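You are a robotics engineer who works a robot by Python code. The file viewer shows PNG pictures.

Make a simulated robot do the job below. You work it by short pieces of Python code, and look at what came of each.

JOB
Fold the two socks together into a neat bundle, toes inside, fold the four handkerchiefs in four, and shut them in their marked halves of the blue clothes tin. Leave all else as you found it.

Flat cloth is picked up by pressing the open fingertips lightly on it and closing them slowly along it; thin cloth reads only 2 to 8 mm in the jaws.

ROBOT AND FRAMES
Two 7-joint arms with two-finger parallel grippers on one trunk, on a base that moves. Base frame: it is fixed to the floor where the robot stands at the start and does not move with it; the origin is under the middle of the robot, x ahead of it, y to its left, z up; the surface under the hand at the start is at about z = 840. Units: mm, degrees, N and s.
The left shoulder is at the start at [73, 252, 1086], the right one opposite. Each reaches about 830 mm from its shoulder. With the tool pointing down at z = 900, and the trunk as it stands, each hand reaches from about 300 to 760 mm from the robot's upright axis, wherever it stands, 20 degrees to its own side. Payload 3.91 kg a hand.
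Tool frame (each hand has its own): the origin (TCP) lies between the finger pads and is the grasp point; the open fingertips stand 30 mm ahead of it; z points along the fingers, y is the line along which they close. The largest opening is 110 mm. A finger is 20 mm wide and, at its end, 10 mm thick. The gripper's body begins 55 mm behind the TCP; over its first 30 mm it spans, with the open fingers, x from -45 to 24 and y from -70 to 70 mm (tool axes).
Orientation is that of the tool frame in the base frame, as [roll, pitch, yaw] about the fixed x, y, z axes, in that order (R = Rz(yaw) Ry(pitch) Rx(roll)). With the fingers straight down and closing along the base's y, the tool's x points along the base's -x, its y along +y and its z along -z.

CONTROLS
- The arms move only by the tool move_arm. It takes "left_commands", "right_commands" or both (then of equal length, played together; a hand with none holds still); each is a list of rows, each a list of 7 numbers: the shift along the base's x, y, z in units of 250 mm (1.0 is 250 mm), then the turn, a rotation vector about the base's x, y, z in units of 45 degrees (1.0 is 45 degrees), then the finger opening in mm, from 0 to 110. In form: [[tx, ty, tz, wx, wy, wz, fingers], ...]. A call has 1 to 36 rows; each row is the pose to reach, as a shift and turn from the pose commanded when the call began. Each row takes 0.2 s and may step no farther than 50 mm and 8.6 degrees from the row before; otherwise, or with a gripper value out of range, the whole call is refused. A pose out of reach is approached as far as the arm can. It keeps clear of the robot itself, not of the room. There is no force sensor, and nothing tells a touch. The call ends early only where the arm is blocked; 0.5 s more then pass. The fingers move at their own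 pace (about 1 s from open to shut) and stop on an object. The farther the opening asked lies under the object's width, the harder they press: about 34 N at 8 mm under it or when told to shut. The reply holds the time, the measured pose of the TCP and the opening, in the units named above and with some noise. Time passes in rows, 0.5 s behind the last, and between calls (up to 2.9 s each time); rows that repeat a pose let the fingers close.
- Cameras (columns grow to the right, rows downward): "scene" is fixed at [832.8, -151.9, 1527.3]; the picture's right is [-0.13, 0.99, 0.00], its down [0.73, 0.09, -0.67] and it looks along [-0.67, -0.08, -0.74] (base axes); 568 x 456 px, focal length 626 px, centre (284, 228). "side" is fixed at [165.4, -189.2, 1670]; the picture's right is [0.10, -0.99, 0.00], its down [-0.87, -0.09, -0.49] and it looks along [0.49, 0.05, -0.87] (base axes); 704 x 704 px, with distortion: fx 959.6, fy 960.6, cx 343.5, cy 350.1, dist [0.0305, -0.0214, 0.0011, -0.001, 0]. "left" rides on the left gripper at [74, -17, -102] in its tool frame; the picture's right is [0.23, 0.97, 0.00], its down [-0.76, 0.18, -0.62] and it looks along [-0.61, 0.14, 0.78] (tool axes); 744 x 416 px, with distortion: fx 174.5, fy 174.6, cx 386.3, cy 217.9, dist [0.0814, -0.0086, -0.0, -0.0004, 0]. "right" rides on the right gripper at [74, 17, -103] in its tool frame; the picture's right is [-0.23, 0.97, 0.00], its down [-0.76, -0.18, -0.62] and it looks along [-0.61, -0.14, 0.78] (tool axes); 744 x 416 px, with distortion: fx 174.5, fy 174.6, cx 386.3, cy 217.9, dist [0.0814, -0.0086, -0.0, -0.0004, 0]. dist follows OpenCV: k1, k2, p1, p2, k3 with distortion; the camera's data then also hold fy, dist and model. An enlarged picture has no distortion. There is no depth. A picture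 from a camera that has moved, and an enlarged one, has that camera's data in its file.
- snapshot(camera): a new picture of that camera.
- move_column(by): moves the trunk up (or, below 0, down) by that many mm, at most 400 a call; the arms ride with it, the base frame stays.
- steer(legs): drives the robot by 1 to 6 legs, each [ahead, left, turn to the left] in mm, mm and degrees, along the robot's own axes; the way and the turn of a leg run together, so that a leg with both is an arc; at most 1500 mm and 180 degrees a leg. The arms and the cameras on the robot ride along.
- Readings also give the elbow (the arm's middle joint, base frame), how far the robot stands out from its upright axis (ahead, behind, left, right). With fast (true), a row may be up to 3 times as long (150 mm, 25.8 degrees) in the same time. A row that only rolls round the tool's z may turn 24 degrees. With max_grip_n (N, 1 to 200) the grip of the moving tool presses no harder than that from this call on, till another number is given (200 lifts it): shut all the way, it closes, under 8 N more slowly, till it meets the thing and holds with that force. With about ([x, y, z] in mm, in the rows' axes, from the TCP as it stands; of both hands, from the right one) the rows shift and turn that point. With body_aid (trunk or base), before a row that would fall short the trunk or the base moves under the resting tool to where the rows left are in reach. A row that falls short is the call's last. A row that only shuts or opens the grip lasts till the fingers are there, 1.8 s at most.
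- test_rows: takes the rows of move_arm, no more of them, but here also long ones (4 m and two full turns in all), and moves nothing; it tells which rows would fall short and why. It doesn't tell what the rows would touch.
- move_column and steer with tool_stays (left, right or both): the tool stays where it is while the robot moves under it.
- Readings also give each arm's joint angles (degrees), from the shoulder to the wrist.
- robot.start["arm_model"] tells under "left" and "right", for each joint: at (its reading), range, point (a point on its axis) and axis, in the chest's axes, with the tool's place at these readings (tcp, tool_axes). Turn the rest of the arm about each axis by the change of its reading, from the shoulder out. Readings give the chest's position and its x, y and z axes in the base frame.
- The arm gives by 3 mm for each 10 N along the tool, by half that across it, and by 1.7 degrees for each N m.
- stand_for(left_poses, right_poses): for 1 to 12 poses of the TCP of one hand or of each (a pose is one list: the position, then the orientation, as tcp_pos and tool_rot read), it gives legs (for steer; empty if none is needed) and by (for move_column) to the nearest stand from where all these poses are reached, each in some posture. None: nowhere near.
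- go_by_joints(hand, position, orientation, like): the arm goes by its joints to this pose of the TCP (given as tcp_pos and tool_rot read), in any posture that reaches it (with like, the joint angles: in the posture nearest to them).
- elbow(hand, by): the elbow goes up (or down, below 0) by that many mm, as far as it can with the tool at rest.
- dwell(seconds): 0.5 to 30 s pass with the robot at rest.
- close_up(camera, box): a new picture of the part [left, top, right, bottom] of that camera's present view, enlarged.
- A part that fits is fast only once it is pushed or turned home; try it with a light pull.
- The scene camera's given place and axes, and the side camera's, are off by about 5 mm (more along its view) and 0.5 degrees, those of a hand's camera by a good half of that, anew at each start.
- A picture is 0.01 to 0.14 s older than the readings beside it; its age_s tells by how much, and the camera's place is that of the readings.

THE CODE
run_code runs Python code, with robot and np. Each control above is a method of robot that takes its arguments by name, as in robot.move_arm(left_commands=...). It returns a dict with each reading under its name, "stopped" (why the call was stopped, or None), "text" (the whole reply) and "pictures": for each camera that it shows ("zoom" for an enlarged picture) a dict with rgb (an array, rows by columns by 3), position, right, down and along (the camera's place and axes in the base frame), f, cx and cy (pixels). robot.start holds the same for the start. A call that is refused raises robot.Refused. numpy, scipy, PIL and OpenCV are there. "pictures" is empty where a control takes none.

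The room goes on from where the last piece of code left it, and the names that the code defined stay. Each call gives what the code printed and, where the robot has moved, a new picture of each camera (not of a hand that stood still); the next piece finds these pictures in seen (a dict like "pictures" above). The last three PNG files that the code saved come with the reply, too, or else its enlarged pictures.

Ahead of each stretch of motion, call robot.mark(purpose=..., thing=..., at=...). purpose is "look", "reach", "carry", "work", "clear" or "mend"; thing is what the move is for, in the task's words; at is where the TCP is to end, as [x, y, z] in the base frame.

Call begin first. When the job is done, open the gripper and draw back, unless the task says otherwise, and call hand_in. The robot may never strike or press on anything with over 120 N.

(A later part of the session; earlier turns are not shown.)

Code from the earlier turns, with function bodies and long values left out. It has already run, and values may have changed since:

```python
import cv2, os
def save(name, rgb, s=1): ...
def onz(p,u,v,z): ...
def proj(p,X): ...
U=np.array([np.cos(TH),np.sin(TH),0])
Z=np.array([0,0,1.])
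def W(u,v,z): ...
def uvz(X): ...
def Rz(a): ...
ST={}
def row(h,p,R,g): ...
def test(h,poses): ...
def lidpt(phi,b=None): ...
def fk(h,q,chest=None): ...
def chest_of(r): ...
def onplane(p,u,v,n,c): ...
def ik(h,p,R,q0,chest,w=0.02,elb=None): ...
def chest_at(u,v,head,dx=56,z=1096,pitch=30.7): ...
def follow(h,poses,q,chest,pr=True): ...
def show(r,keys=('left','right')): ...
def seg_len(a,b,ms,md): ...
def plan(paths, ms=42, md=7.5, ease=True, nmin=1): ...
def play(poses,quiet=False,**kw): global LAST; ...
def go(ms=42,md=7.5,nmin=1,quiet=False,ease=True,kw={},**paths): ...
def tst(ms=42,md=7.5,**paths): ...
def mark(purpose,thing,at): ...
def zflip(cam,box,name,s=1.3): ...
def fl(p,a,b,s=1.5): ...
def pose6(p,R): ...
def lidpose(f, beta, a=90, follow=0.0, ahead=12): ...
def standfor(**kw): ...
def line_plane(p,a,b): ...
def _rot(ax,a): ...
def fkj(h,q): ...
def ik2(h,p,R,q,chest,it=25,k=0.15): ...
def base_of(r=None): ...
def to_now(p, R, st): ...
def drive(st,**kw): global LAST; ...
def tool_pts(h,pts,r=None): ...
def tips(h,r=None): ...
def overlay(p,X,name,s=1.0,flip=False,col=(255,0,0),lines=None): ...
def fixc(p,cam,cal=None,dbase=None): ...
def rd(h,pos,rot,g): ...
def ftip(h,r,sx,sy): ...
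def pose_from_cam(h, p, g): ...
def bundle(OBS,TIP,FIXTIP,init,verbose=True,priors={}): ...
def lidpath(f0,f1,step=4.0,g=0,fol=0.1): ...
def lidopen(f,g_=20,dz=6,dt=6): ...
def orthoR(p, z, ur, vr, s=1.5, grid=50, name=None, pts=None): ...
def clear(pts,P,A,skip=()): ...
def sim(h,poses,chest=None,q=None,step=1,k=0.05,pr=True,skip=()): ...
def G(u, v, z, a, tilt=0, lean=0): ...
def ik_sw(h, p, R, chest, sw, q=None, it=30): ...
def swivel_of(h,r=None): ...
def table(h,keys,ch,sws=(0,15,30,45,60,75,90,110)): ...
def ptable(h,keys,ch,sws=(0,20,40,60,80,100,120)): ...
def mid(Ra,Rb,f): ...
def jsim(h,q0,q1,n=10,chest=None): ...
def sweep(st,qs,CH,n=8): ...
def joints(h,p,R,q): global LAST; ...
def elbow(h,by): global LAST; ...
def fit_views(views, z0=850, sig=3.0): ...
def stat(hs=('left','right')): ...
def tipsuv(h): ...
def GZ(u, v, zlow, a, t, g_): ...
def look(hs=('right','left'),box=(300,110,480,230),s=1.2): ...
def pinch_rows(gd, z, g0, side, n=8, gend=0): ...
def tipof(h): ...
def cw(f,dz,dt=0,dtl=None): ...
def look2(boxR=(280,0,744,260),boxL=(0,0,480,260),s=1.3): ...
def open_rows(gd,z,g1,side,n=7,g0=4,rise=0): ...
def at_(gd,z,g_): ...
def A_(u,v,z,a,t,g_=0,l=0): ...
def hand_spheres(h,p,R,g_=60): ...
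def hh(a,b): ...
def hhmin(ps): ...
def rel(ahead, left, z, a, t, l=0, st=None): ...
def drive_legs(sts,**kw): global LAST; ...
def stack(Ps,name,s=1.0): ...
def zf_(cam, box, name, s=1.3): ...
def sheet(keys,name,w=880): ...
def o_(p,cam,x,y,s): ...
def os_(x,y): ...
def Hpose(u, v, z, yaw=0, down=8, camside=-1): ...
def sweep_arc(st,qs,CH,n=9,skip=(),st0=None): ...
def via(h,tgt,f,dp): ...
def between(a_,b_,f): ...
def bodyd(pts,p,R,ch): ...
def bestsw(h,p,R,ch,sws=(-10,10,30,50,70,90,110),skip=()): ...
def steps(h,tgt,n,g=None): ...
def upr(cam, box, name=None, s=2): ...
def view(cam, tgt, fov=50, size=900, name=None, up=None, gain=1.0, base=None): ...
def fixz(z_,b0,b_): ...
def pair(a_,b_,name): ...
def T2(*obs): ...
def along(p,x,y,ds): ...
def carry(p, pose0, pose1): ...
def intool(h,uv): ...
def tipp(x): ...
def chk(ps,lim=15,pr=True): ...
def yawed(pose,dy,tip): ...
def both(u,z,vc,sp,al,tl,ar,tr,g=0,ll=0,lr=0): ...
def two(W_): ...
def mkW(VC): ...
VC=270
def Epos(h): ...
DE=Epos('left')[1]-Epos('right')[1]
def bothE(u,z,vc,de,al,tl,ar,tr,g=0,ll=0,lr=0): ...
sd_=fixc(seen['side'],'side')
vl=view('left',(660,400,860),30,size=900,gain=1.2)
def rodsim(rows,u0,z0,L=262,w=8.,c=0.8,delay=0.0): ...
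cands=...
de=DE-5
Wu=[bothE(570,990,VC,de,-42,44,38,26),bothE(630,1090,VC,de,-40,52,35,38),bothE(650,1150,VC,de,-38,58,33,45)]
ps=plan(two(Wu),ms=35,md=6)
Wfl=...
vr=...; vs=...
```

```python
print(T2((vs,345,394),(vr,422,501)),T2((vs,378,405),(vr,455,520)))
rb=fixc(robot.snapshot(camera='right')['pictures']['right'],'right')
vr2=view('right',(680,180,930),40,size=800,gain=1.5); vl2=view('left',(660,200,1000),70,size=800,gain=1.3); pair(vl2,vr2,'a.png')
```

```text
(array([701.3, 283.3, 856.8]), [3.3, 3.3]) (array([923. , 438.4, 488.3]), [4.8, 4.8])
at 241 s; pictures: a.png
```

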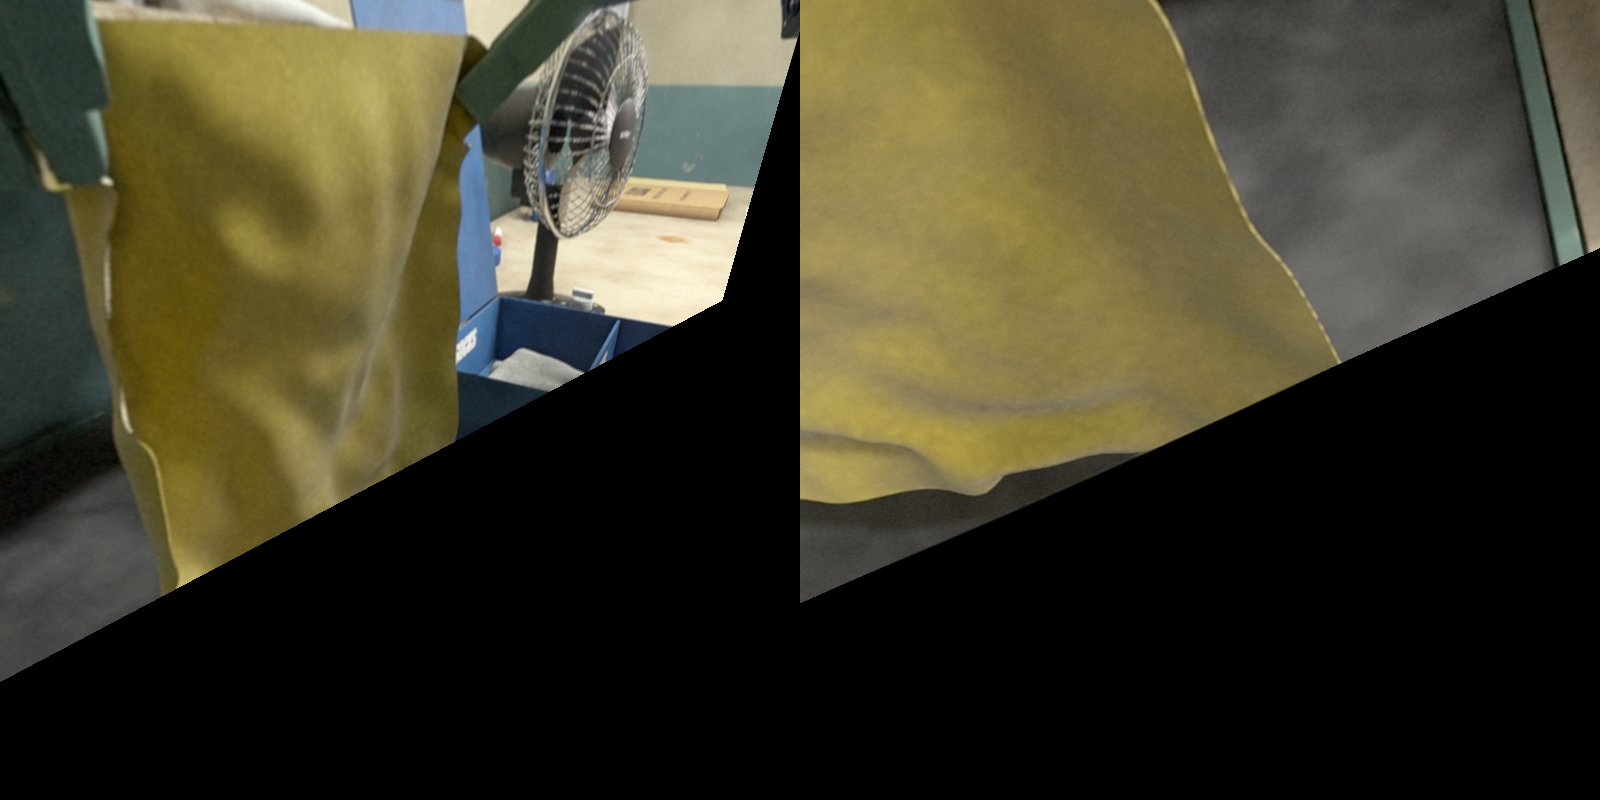

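```python
print([uvz(onplane(vs,345,394,U,u_)).round() for u_ in (650,660,670)],[uvz(onplane(vr,296,385,U,u_)).round() for u_ in (650,660,670)])
cands={'a':((650,1150),[(770,1125),(762,1098),(670,1020),(590,945),(545,900)]),
'b':((650,1150),[(770,1120),(770,1095),(680,1015),(595,945),(545,900)]),
'c':((650,1150),[(765,1115),(750,1070),(660,990),(585,930),(545,900)]),
'd':((650,1150),[(710,1130),(770,1110),(710,1050),(630,980),(570,925),(545,900)])}
for k_,(s0,rw) in cands.items(): print(k_,[rodsim(rw,*s0,L=235,w=w_) for w_ in (8,14)])
```

```text
[array([650., 240., 938.]), array([660., 249., 921.]), array([670., 257., 904.])] [array([650., 347., 960.]), array([660., 366., 943.]), array([670., 385., 925.])]
a [(np.float64(0.73), array([ 703., 1056.]), 29, 815, -21), (np.float64(0.7), array([ 687., 1035.]), 38, 832, -90)]
b [(np.float64(0.72), array([ 713., 1055.]), 29, 827, 2), (np.float64(0.7), array([ 697., 1032.]), 39, 845, -76)]
c [(np.float64(0.6), array([ 724., 1070.]), 21, 807, 121), (np.float64(0.61), array([ 712., 1040.]), 36, 850, 86)]
d [(np.float64(0.76), array([ 714., 1068.]), 22, 801, 38), (np.float64(0.72), array([ 710., 1053.]), 30, 827, 20)]
at 241 s; pictures: none, as the robot has not moved
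```

```python
Wfl=[bothE(770,1125,VC,de,-37,56,32,45),bothE(762,1098,VC,de,-37,55,32,44),bothE(670,1020,VC,de,-39,50,35,36),bothE(588,945,VC,de,-41,43,37,26),bothE(545,908,VC,de,-43,39,38,21),bothE(530,898,VC,de,-43,38,38,20)]
if chk(plan(two(Wfl),ms=30),lim=25):
    mark('work','the yellow handkerchief: laying it flat',Wfl[-1][0][0])
    r=play(two(Wfl),quiet=True,fast=True); stat(); print(r['time_s'])
    vs=view('side',(680,230,860),22,size=800,gain=1.6); vr=view('right',(680,200,860),60,size=800,gain=1.2); vl=view('left',(680,340,860),60,size=800,gain=1.2); pair(vl,vr,'a.png')
```

```text
left clear (53, 'rb3', 'fa', 0) margin 12 err 0.0 body 190 q [ -1.  29.  -8. 132.  43. -79. -18.] elb [159. 575. 966.]
right clear (41, 'lid5', 'hand', 4) margin 19 err 0.0 body 150 q [  81.   27. -104.  125.   46.  -74.   72.] elb [ 527. -189. 1163.]
rows 16 hand-hand 141
left tip [530.9 381.1 897.6] tip-cmd [ 0.9  0.2 -0.4] (69, 'rb3', 'ua') sw 35 g 1.9
right tip [530.7 155.7 897.5] tip-cmd [ 0.7  0.3 -0.5] (71, 'fan', 'ua') sw 88 g 1.9
243.0
at 243 s; pictures: scene, right, left, side, a.png
```

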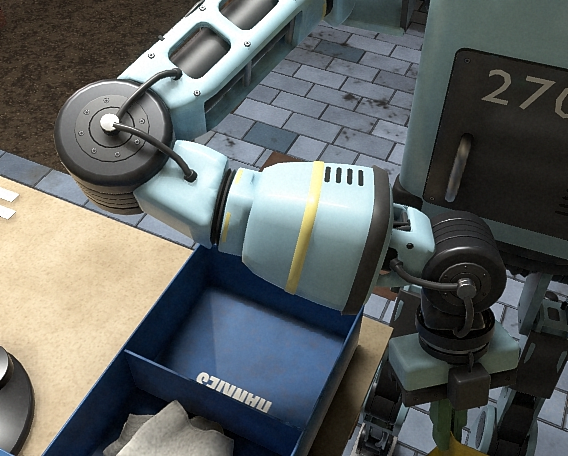

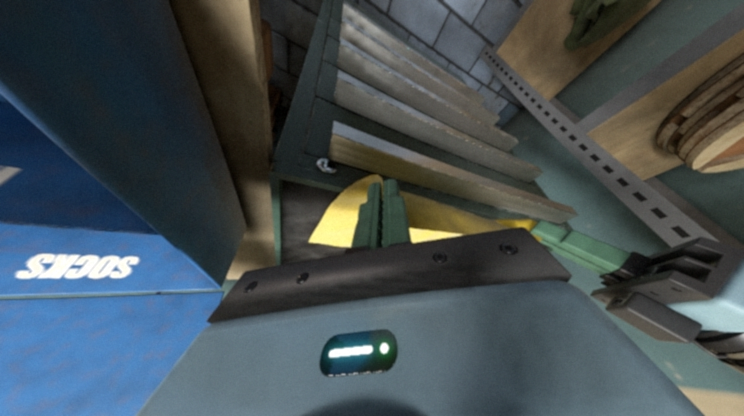

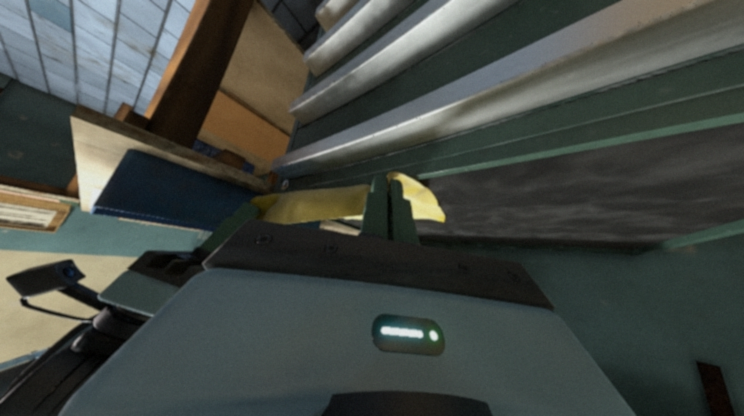

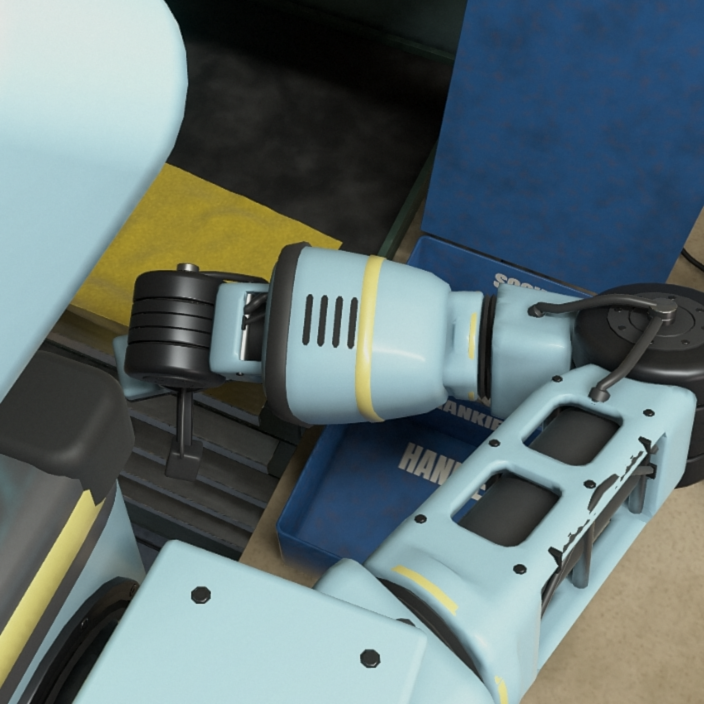

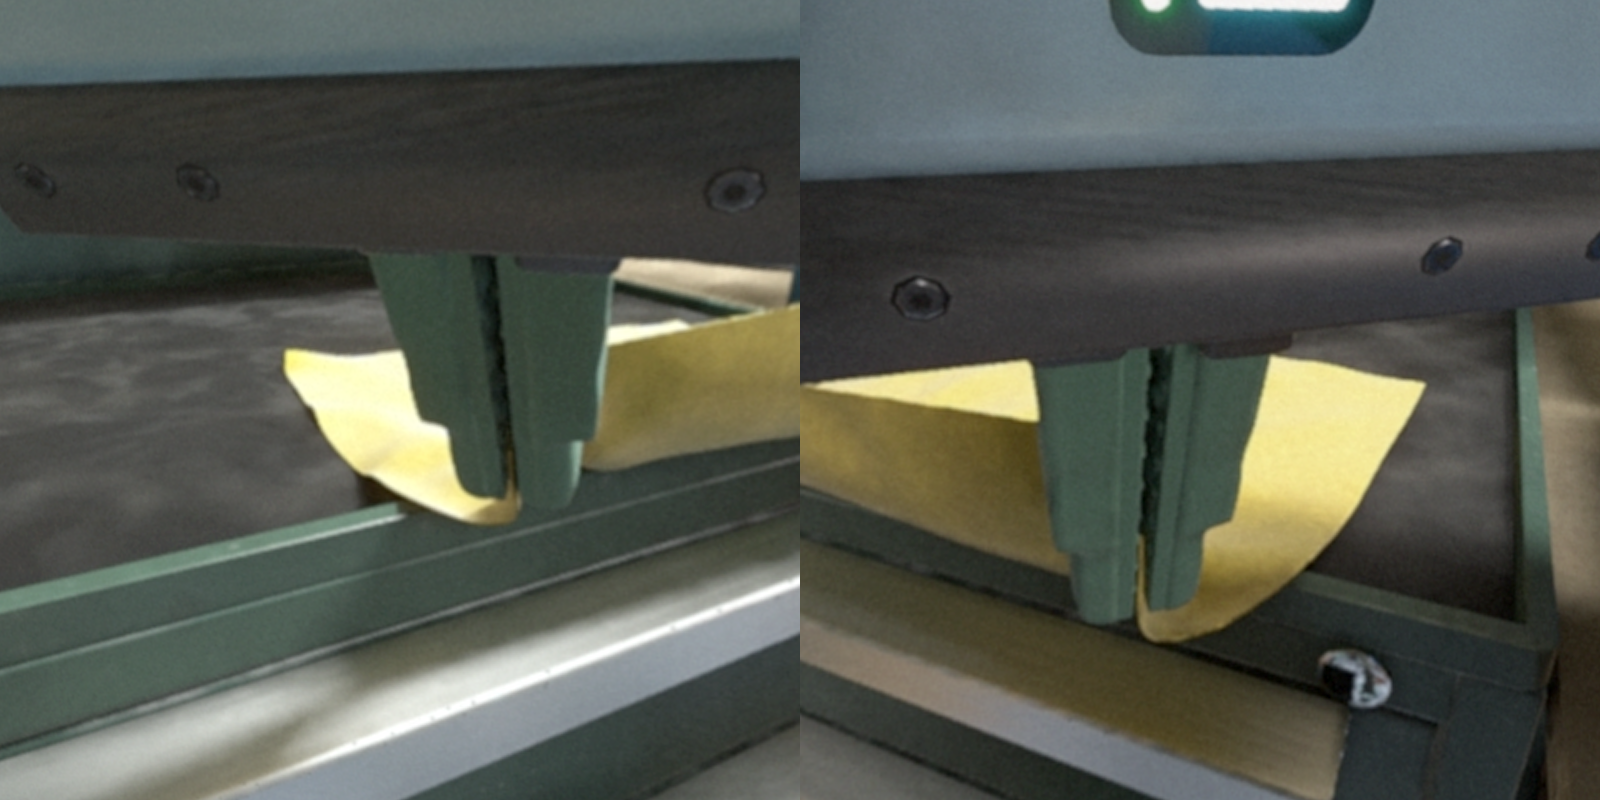

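```python
sd_=fixc(seen['side'],'side')
print('side',[uvz(onz(sd_,x,y,851)).round(0) for x,y in [(342,242),(250,200),(166,162)]])
print('right',[uvz(onz(vr,625,383,z_)).round(0) for z_ in (849,852)],T2((sd_,342,242),(vr,625,383)))
print('left',[uvz(onz(vl,287,350,z_)).round(0) for z_ in (852,856,862,868)],[uvz(onz(vl,400,351,z_)).round(0) for z_ in (852,856)],[uvz(onz(vl,690,322,z_)).round(0) for z_ in (852,856)], T2((vl,690,322),(vr,625,383)))
vl2=view('left',(740,390,855),25,size=700,gain=1.0); save('a.png',vl2['rgb'])
```

```text
side [array([744., 110., 851.]), array([753., 222., 851.]), array([762., 328., 851.])]
right [array([759., 110., 849.]), array([752., 110., 852.])] (array([740.5, 109.3, 856.7]), [0.7, 0.7])
left [array([816., 352., 852.]), array([801., 356., 856.]), array([778., 362., 862.]), array([756., 369., 868.])] [array([784., 291., 852.]), array([770., 297., 856.])] [array([770.,  68., 852.]), array([756.,  83., 856.])] (array([731.6, 109.8, 862.3]), [1.2, 1.2])
at 243 s; pictures: a.png
```

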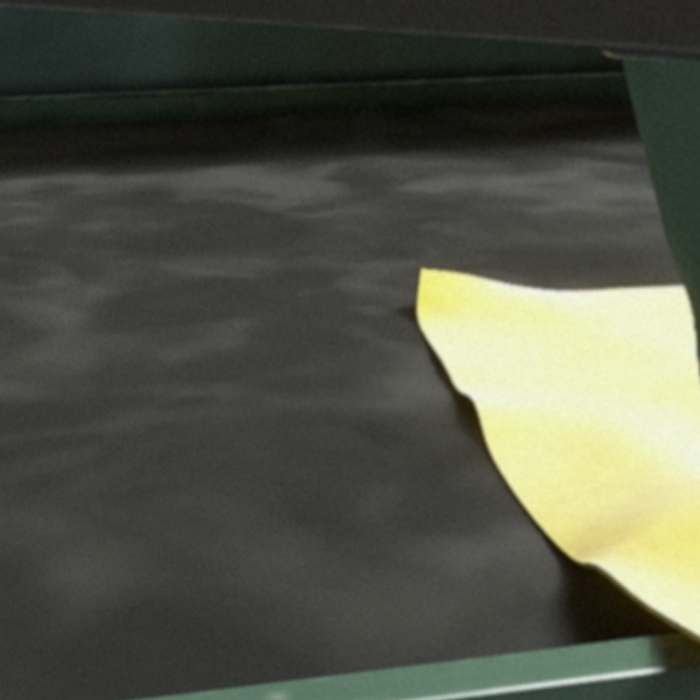

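```python
def bothR(u,z,vc,de,rot,al,tl,ar,tr,g=0,dzl=0):
    L_,R_=bothE(0,z,0,de,al,tl,ar,tr,g); out=[]
    for X_,dz_ in ((L_,dzl),(R_,0)):
        out.append((W(u,vc,dz_)+Rz(rot).apply(X_[0]),Rz(rot)*X_[1],g))
    return tuple(out)
Wf=[bothR(575,953,262,de,-1,-43,35,40,18),bothR(635,966,253,de,-2.5,-43,28,42,14),bothR(690,940,246,de,-4,-43,18,44,12),bothR(724,892,242,de,-5,-43,10,46,10,dzl=2),bothR(735,858,241,de,-5,-43,6,46,9,dzl=4)]
print([ (tipp(w[0]).round(),tipp(w[1]).round()) for w in Wf[-1:]])
ps=plan(two(Wf),ms=24,md=5); chk(ps)
```

```text
[(array([745., 358., 862.]), array([725., 124., 858.]))]
left clear (52, 'wshelf', 'fa', 12) margin 12 err 0.0 body 189 q [ 55.  11. -38.  64.  37. -94. -24.] elb [ 441.  482. 1054.]
right clear (22, 'lid0', 'hand', 13) margin 20 err 0.0 body 156 q [  83.   20. -100.   76.   76.  -64.   24.] elb [ 541. -145. 1172.]
rows 14 hand-hand 135
at 243 s; pictures: none, as the robot has not moved
```

```python
mark('work','the yellow handkerchief: first fold',Wf[-1][0][0])
r=play(ps,quiet=True); stat()
vr=view('right',(715,140,860),50,size=800,gain=1.1); vl=view('left',(735,345,860),50,size=800,gain=1.1); pair(vl,vr,'a.png')
```

```text
left tip [746.3 358.7 862.6] tip-cmd [1.  0.3 0.6] (53, 'wshelf', 'fa') sw 34 g 1.9
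right tip [725.2 124.9 858.3] tip-cmd [0.5 0.9 0.3] (23, 'lid1', 'hand') sw 93 g 1.9
at 246 s; pictures: scene, right, left, side, a.png
```

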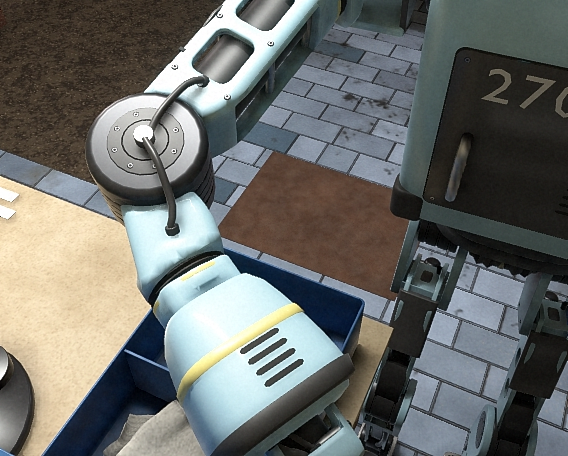

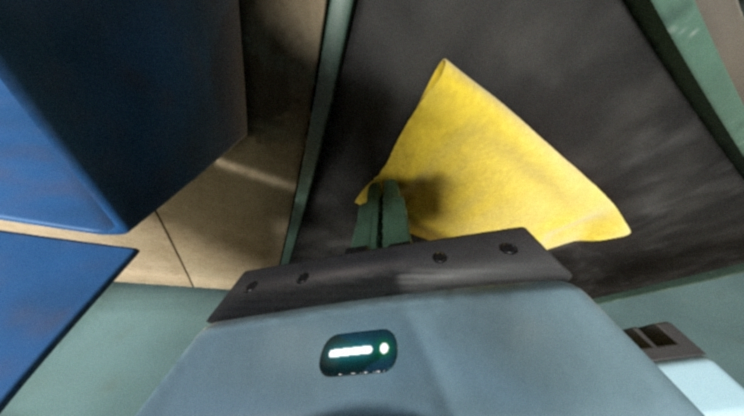

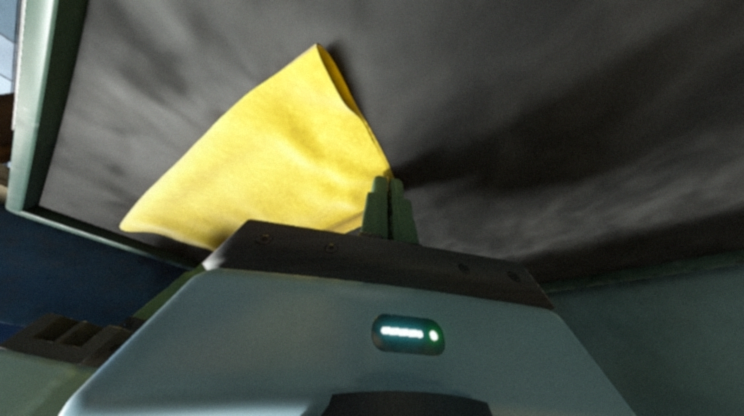

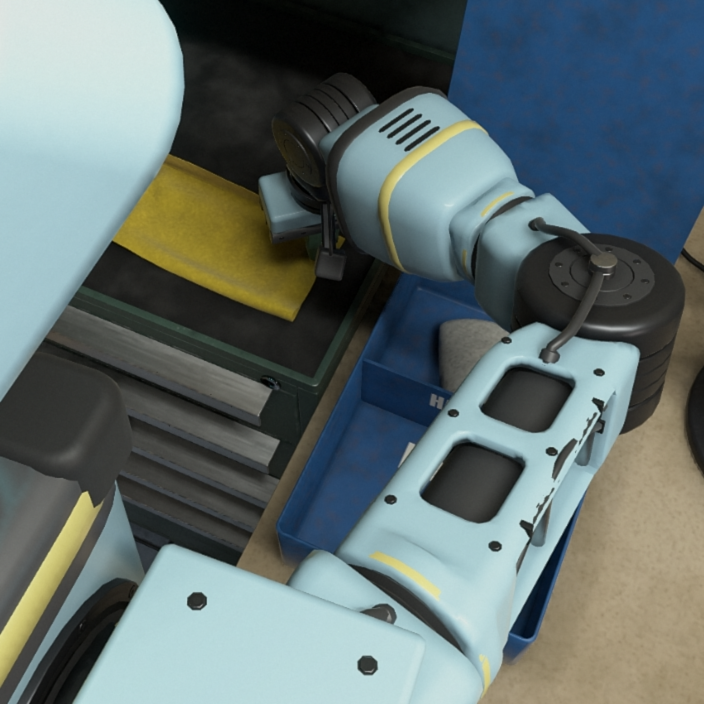

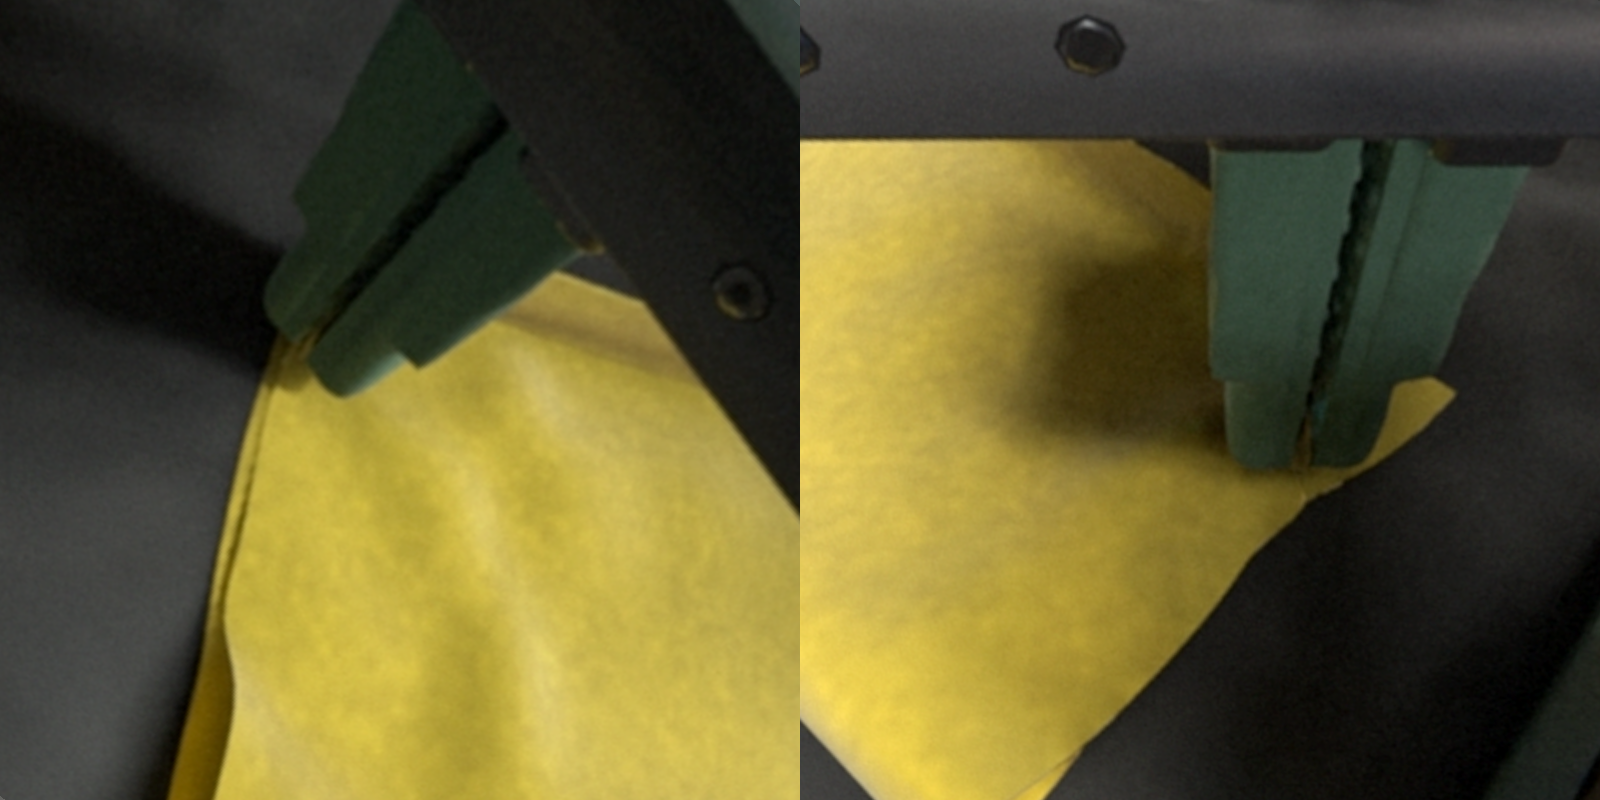

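```python
import inspect
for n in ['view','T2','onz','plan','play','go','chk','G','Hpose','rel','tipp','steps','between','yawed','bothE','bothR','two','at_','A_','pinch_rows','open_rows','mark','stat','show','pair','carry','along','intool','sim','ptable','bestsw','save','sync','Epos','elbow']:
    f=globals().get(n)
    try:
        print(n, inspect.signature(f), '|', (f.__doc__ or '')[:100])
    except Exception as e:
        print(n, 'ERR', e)
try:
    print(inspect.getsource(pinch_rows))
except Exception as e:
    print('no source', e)
print(ST.keys() if hasattr(ST,'keys') else type(ST))
stat()
```

```text
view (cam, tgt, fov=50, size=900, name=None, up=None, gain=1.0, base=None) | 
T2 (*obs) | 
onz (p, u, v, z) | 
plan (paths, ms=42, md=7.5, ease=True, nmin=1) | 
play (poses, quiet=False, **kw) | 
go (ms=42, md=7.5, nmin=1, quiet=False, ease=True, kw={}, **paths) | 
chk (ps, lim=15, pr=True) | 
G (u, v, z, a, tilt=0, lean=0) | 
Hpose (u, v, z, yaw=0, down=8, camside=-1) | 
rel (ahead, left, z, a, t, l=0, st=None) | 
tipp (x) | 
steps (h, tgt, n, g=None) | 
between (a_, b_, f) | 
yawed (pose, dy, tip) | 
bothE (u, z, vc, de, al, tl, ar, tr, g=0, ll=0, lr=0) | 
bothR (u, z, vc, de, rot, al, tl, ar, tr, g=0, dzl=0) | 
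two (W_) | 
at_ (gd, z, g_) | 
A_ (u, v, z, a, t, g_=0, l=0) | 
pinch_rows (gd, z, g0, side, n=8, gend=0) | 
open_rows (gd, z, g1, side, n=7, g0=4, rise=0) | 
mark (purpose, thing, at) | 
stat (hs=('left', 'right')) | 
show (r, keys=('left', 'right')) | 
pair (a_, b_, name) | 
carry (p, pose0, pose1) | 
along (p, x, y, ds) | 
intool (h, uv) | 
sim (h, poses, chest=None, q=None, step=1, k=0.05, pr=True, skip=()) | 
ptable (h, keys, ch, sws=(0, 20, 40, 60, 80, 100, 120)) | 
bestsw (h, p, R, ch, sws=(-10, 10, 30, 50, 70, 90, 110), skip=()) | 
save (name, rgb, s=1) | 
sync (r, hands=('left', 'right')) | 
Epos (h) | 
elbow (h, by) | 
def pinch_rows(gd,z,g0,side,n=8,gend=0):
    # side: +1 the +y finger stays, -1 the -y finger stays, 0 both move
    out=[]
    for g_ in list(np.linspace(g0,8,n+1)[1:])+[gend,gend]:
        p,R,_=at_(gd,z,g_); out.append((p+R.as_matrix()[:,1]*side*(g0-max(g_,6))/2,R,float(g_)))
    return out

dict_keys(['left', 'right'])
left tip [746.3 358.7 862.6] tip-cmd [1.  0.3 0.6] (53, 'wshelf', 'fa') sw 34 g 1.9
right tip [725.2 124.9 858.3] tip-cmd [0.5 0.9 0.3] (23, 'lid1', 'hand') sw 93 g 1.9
at 246 s; pictures: none, as the robot has not moved
```

```python
ps=robot.snapshot(camera='side')['pictures']['side']; save('side.png',ps['rgb'])
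vl=view('left',(690,290,852),fov=90,size=900,name='vl.png')
vr=view('right',(690,200,852),fov=90,size=900,name='vr.png')
```

```text
at 246 s; pictures: side.png, vl.png, vr.png
```

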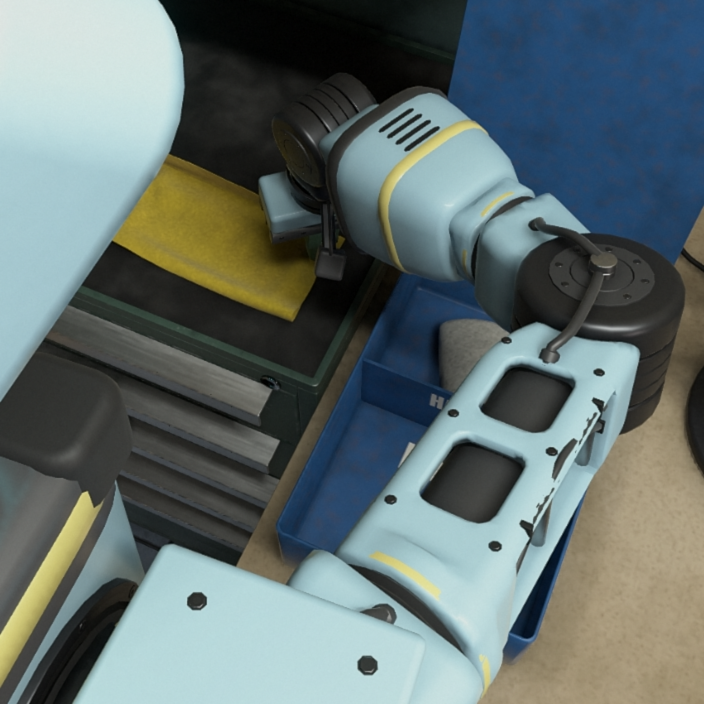

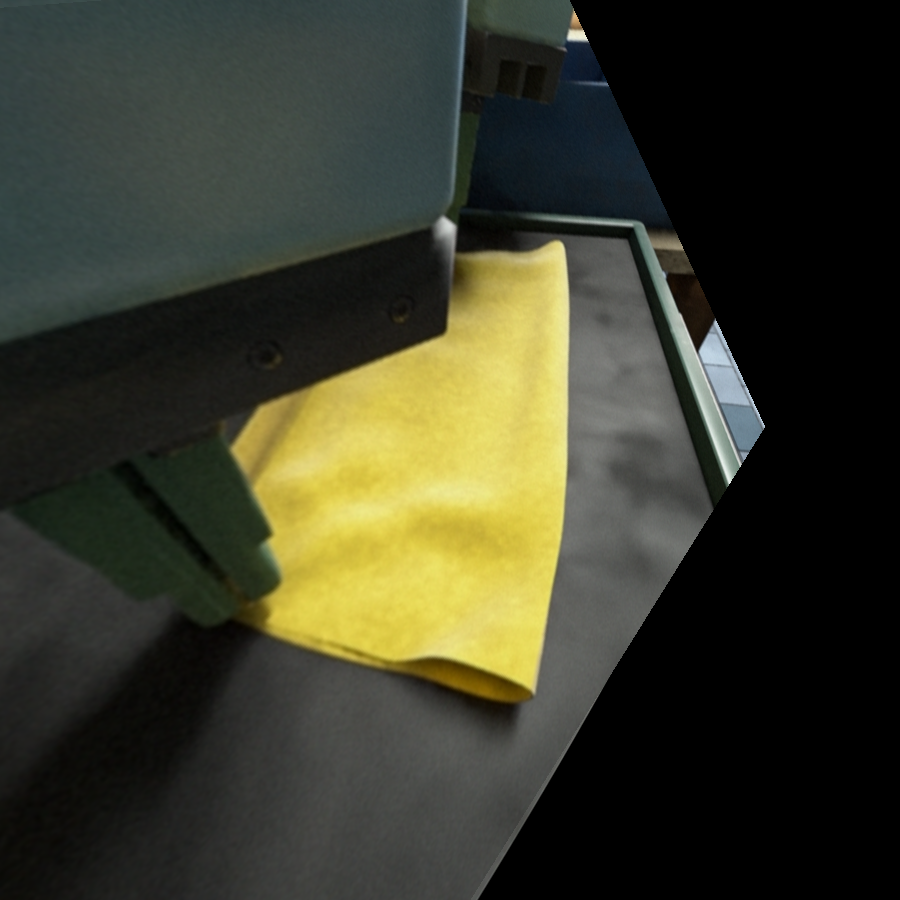

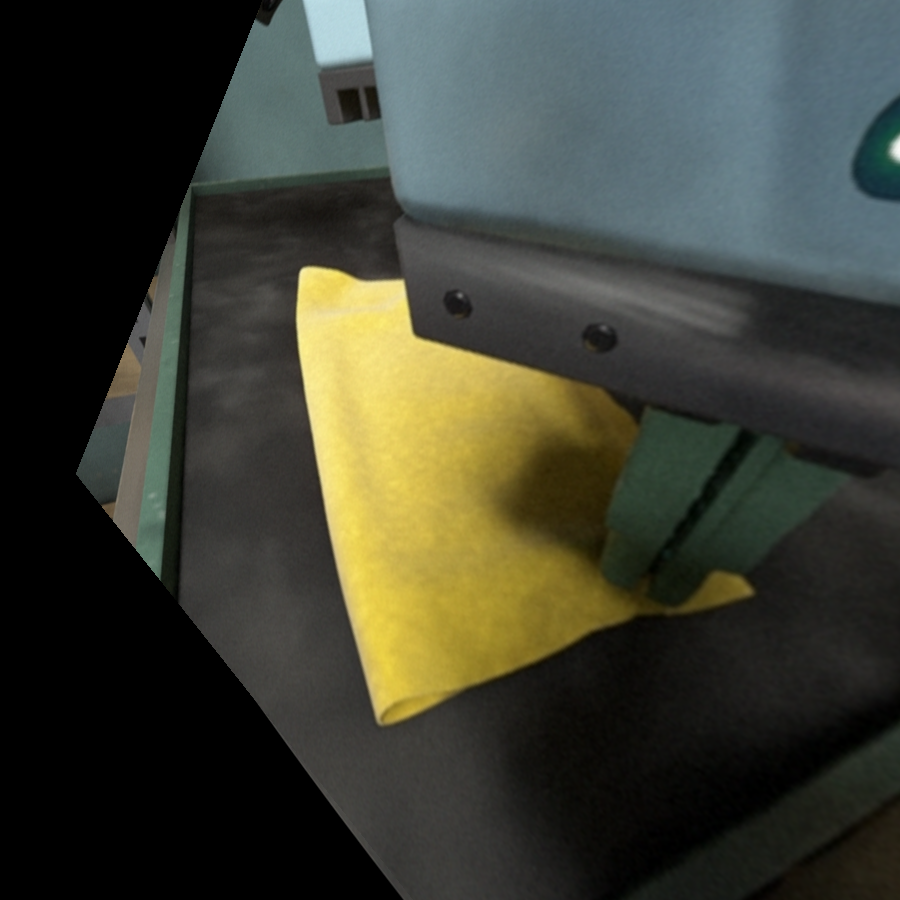

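```python
for h in ST: print(h, uvz(ST[h][0]), [ (uvz(ST[h][0]+ST[h][1].as_matrix()[:,i]*100)-uvz(ST[h][0])).round(0) for i in range(3)], ST[h][2])
```

```text
left [743.2 360.7 891.8] [array([-67.,  74., -10.]), array([74., 67.,  0.]), array([  7.,  -8., -99.])] 0.0
right [721.2 120.9 887.6] [array([-75., -65., -16.]), array([-66.,  75.,   0.]), array([ 12.,  10., -99.])] 0.0
at 246 s; pictures: none, as the robot has not moved
```

```python
print('right cam: crease corner',uvz(onz(vr,382,722,852)),'far corner',uvz(onz(vr,754,594,852)),'mid edge',uvz(onz(vr,560,645,852)),'left crease',uvz(onz(vr,303,272,856)))
print('left cam: crease corner',uvz(onz(vl,535,698,856)),'mid edge',uvz(onz(vl,370,662,856)),uvz(onz(vl,250,622,856)),'right crease',uvz(onz(vl,562,246,858)))
print('side:',uvz(onz(ps,292,321,852)),uvz(onz(ps,344,238,852)),uvz(onz(ps,113,240,854)),uvz(onz(ps,170,154,852)))
def release_rows(h,side,g1=34):
    p,R,_=ST[h]; y=R.as_matrix()[:,1]*side   # y: outward
    return [(p+y*7,R,16.),(p+y*15+Z*1,R,g1),(p+y*22+Z*3,R,g1),(p+y*28+Z*14,R,g1)]
Lr=release_rows('left',1); Rr_=release_rows('right',-1)
S0={h:list(ST[h]) for h in ST}
ST['left']=list(Lr[-1]); ST['right']=list(Rr_[-1])
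P2=plan({'left':[(*G(760,385,925,-45,12),34),(*G(720,420,1010,-30,25),40)],'right':[(*G(725,112,905,30,8),40),(*G(678,120,905,-5,4),48)]})
ST.update(S0)
PP={'left':Lr+P2['left'],'right':Rr_+P2['right']}
print(chk(PP))
```

```text
right cam: crease corner [638.5 115.3 852. ] far corner [752.1 107.1 852. ] mid edge [689.4 115.5 852. ] left crease [661.  392.6 856. ]
left cam: crease corner [656.4 378.  856. ] mid edge [701.7 374.6 856. ] [739.3 368.1 856. ] right crease [638.5 109.8 858. ]
side: [644.5 120.5 852. ] [758.1 114.7 852. ] [655.8 332.1 854. ] [782.9 335.9 852. ]
left clear (24, 'wshelf', 'fa', 4) margin 13 err 0.0 body 218 q [  48.   24.  -21.   99.   43. -102.   -4.] elb [ 396.  557. 1042.]
right clear (1, 'lid1', 'hand', 3) margin 37 err 0.0 body 271 q [ 86.  21. -97.  87.  75. -78.  78.] elb [ 542. -155. 1191.]
rows 12 hand-hand 145
False
at 246 s; pictures: none, as the robot has not moved
```

```python
def release_rows(h,side,g1=34,out=(7,15,22,28)):
    p,R,_=ST[h]; y=R.as_matrix()[:,1]*side   # y: outward
    return [(p+y*out[0],R,16.),(p+y*out[1]+Z*1,R,g1),(p+y*out[2]+Z*3,R,g1),(p+y*out[3]+Z*14,R,g1)]
Lr=release_rows('left',1); Rr_=release_rows('right',-1,30,(5,10,12,12))
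S0={h:list(ST[h]) for h in ST}
ST['left']=list(Lr[-1]); ST['right']=list(Rr_[-1])
P2=plan({'left':[(*G(755,385,925,-45,12),34),(*G(720,420,1010,-30,25),40)],'right':[(*G(722,122,905,30,8),36),(*G(692,124,905,-4,4),48)]})
ST.update(S0)
PP={'left':Lr+P2['left'],'right':Rr_+P2['right']}
if chk(PP,lim=8):
    mark('clear','yellow handkerchief',PP['right'][-1][0])
    play(PP)
    ps=robot.snapshot(camera='side')['pictures']['side']
    vl=view('left',(710,270,852),fov=80,size=900,name='vl.png')
    vr=view('right',(700,170,852),fov=100,size=900,name='vr.png')
```

```text
left clear (25, 'wshelf', 'fa', 4) margin 13 err 0.0 body 218 q [  48.   24.  -21.   99.   43. -102.   -4.] elb [ 396.  558. 1042.]
right clear (13, 'lid0', 'hand', 2) margin 38 err 0.0 body 271 q [ 86.  20. -97.  83.  76. -77.  74.] elb [ 544. -146. 1191.]
rows 12 hand-hand 143
t 249.4 stopped None base [239.4, 93.5, -13.9] chest [226.8, 98.1, 1261.2] travel [-513.0, 2.0] out [560.0, 280.0, 440.0, 400.0]
left uvz [ 710.   426.6 1037. ] cmd [ 709.   426.3 1037.2] rot [-179.9, 24.9, 131.9] g 40.0 elb [ 399.  549. 1037.] q [  47.   22.  -19.   99.   41. -104.   -6.]
right uvz [691.1 125.2 935.2] cmd [689.9 124.1 934.9] rot [-179.8, 4.1, 157.8] g 47.8 elb [ 546. -145. 1189.] q [ 86.  20. -96.  83.  76. -78.  74.]
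at 249 s; pictures: scene, right, left, side, vl.png, vr.png
```

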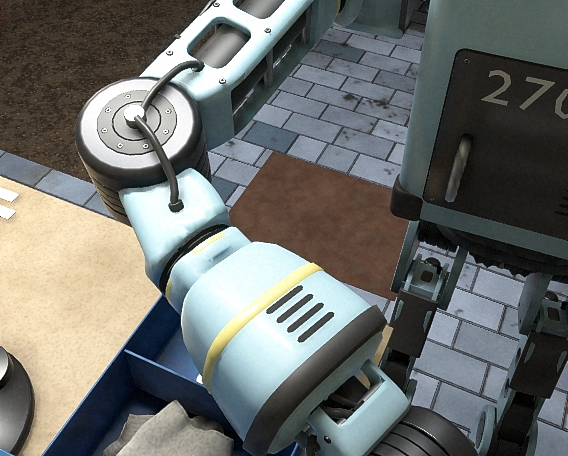

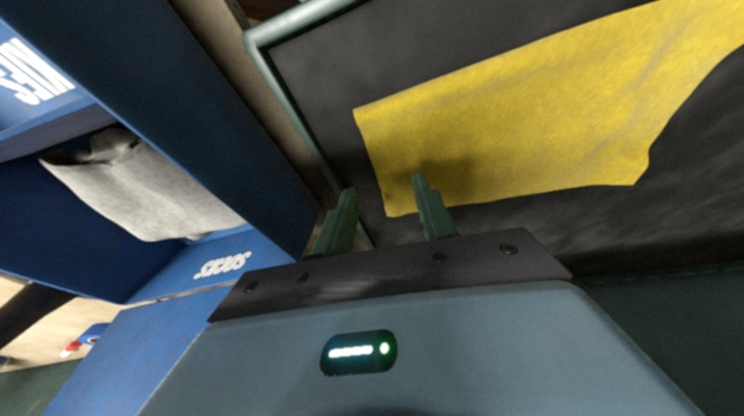

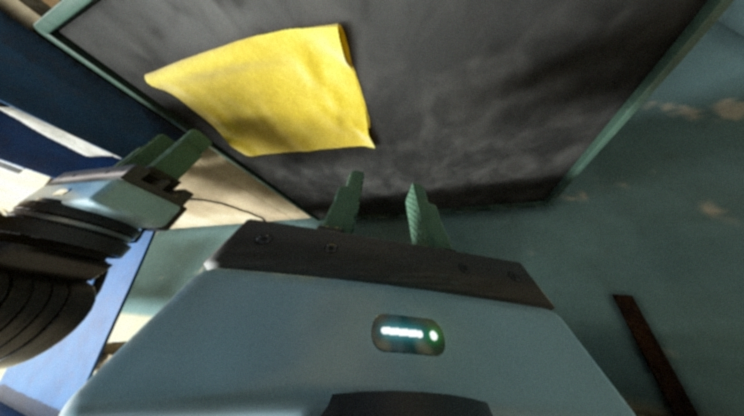

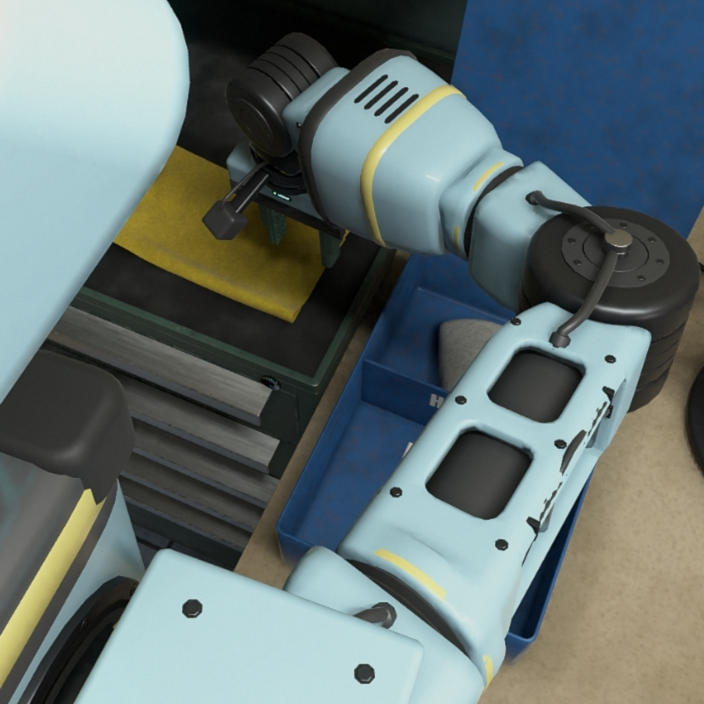

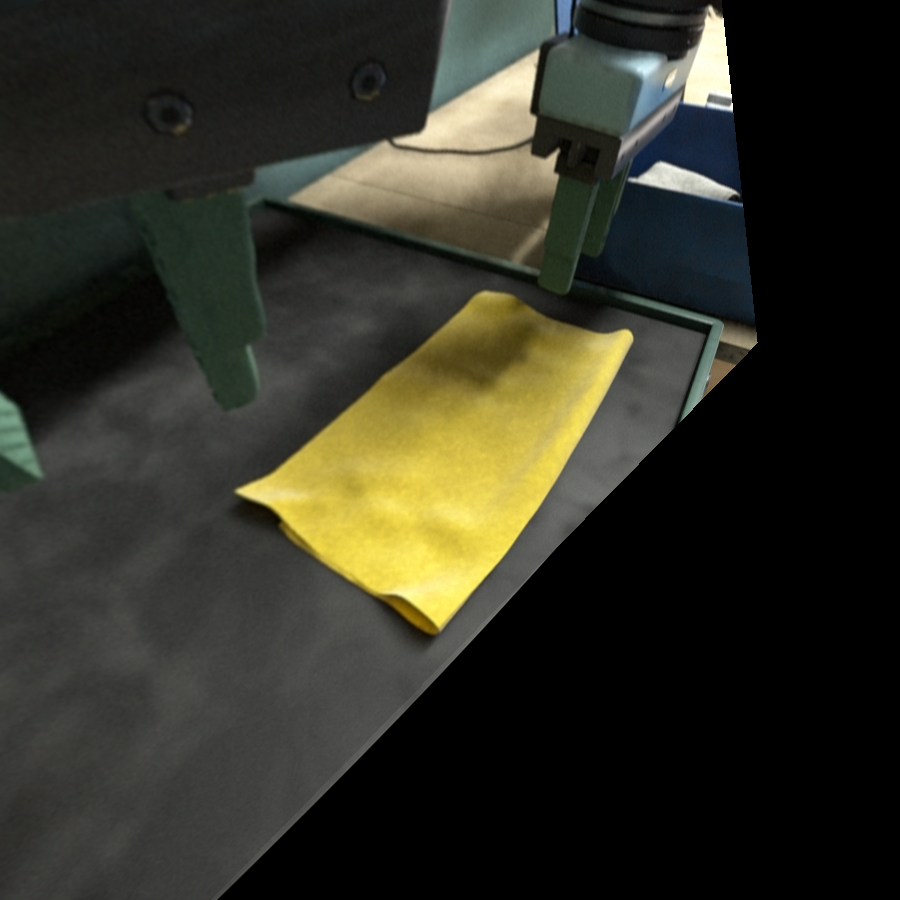

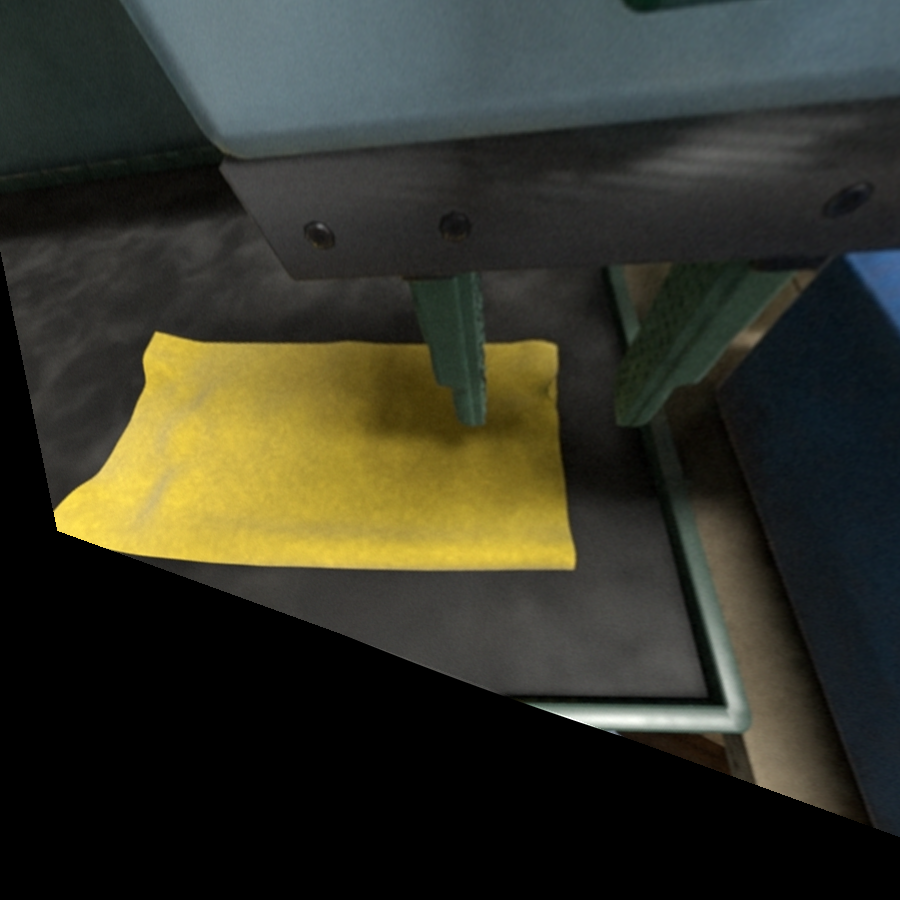

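```python
def top(p,ur=(590,830),vr_=(60,440),z=852,s=2.2,grid=20):
    us=np.arange(ur[1],ur[0],-1/s); vs=np.arange(vr_[1],vr_[0],-1/s)
    Vv,Uu=np.meshgrid(vs,us); o=W(0,0,z); eu=W(1,0,z)-o; ev=W(0,1,z)-o
    X=o+Uu.ravel()[:,None]*eu+Vv.ravel()[:,None]*ev
    uv=proj(p,X); zz=(X-np.array(p['position']))@np.array(p['along']); uv[zz<=0]=-1000
    im=cv2.remap(np.ascontiguousarray(p['rgb']),uv[:,0].reshape(Uu.shape).astype(np.float32),uv[:,1].reshape(Uu.shape).astype(np.float32),cv2.INTER_CUBIC).copy()
    ov=im.copy()
    for u_ in range(int(np.ceil(ur[0]/grid)*grid),ur[1],grid):
        y=int(round((ur[1]-u_)*s)); cv2.line(ov,(0,y),(im.shape[1],y),(0,255,255),1)
    for v_ in range(int(np.ceil(vr_[0]/grid)*grid),vr_[1],grid):
        x=int(round((vr_[1]-v_)*s)); cv2.line(ov,(x,0),(x,im.shape[0]),(0,255,255),1)
    im=cv2.addWeighted(im,0.75,ov,0.25,0)
    for u_ in range(int(np.ceil(ur[0]/grid)*grid),ur[1],grid): cv2.putText(im,str(u_),(2,int((ur[1]-u_)*s)+4),0,0.4,(255,255,255),1)
    for v_ in range(int(np.ceil(vr_[0]/grid)*grid),vr_[1],grid): cv2.putText(im,str(v_),(int((vr_[1]-v_)*s)-12,12),0,0.4,(255,255,255),1)
    return im
save('t.png',np.vstack([top(vl,z=856),top(vr,z=852)]))
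```

```text
at 249 s; pictures: t.png
```

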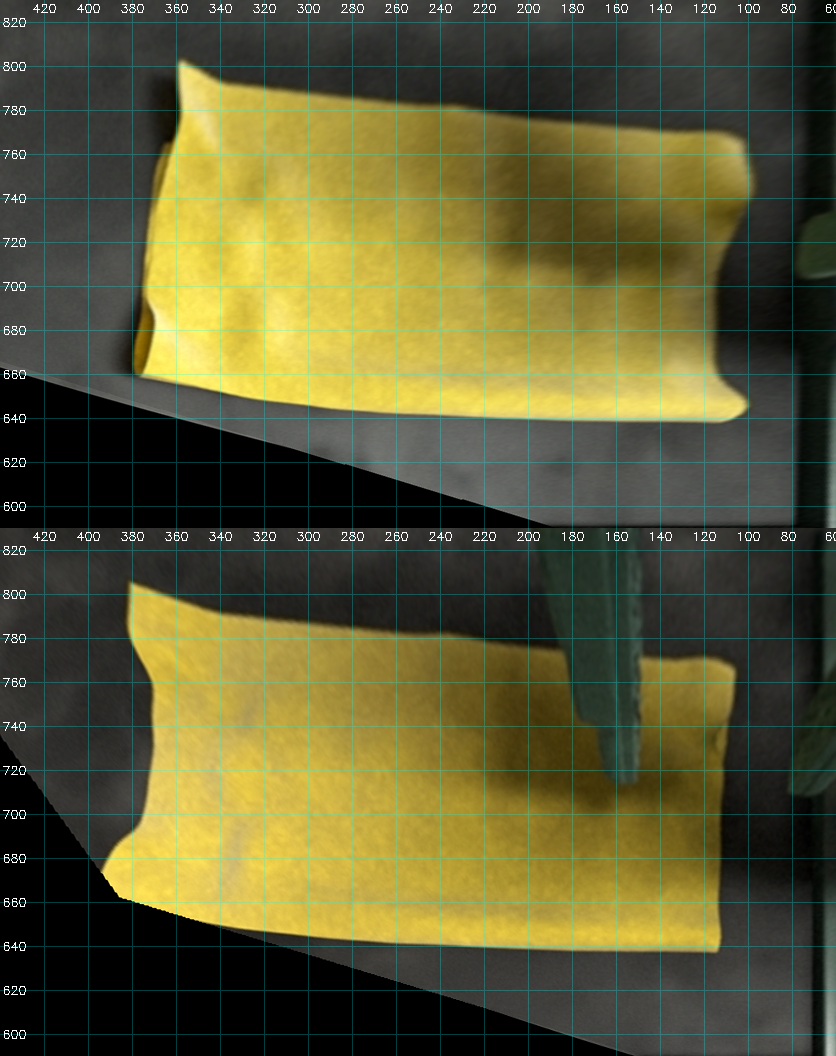

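```python
a1=view('left',(760,368,858),fov=24,size=800,gain=1.3)
a2=view('right',(745,115,855),fov=30,size=800,gain=1.3)
pair(a1,a2,'p.png')
a3=view('side',(740,130,855),fov=8,size=800,gain=1.3)
a4=view('right',(770,360,858),fov=20,size=800,gain=1.3)
pair(a3,a4,'p2.png')
```

```text
at 249 s; pictures: p.png, p2.png
```

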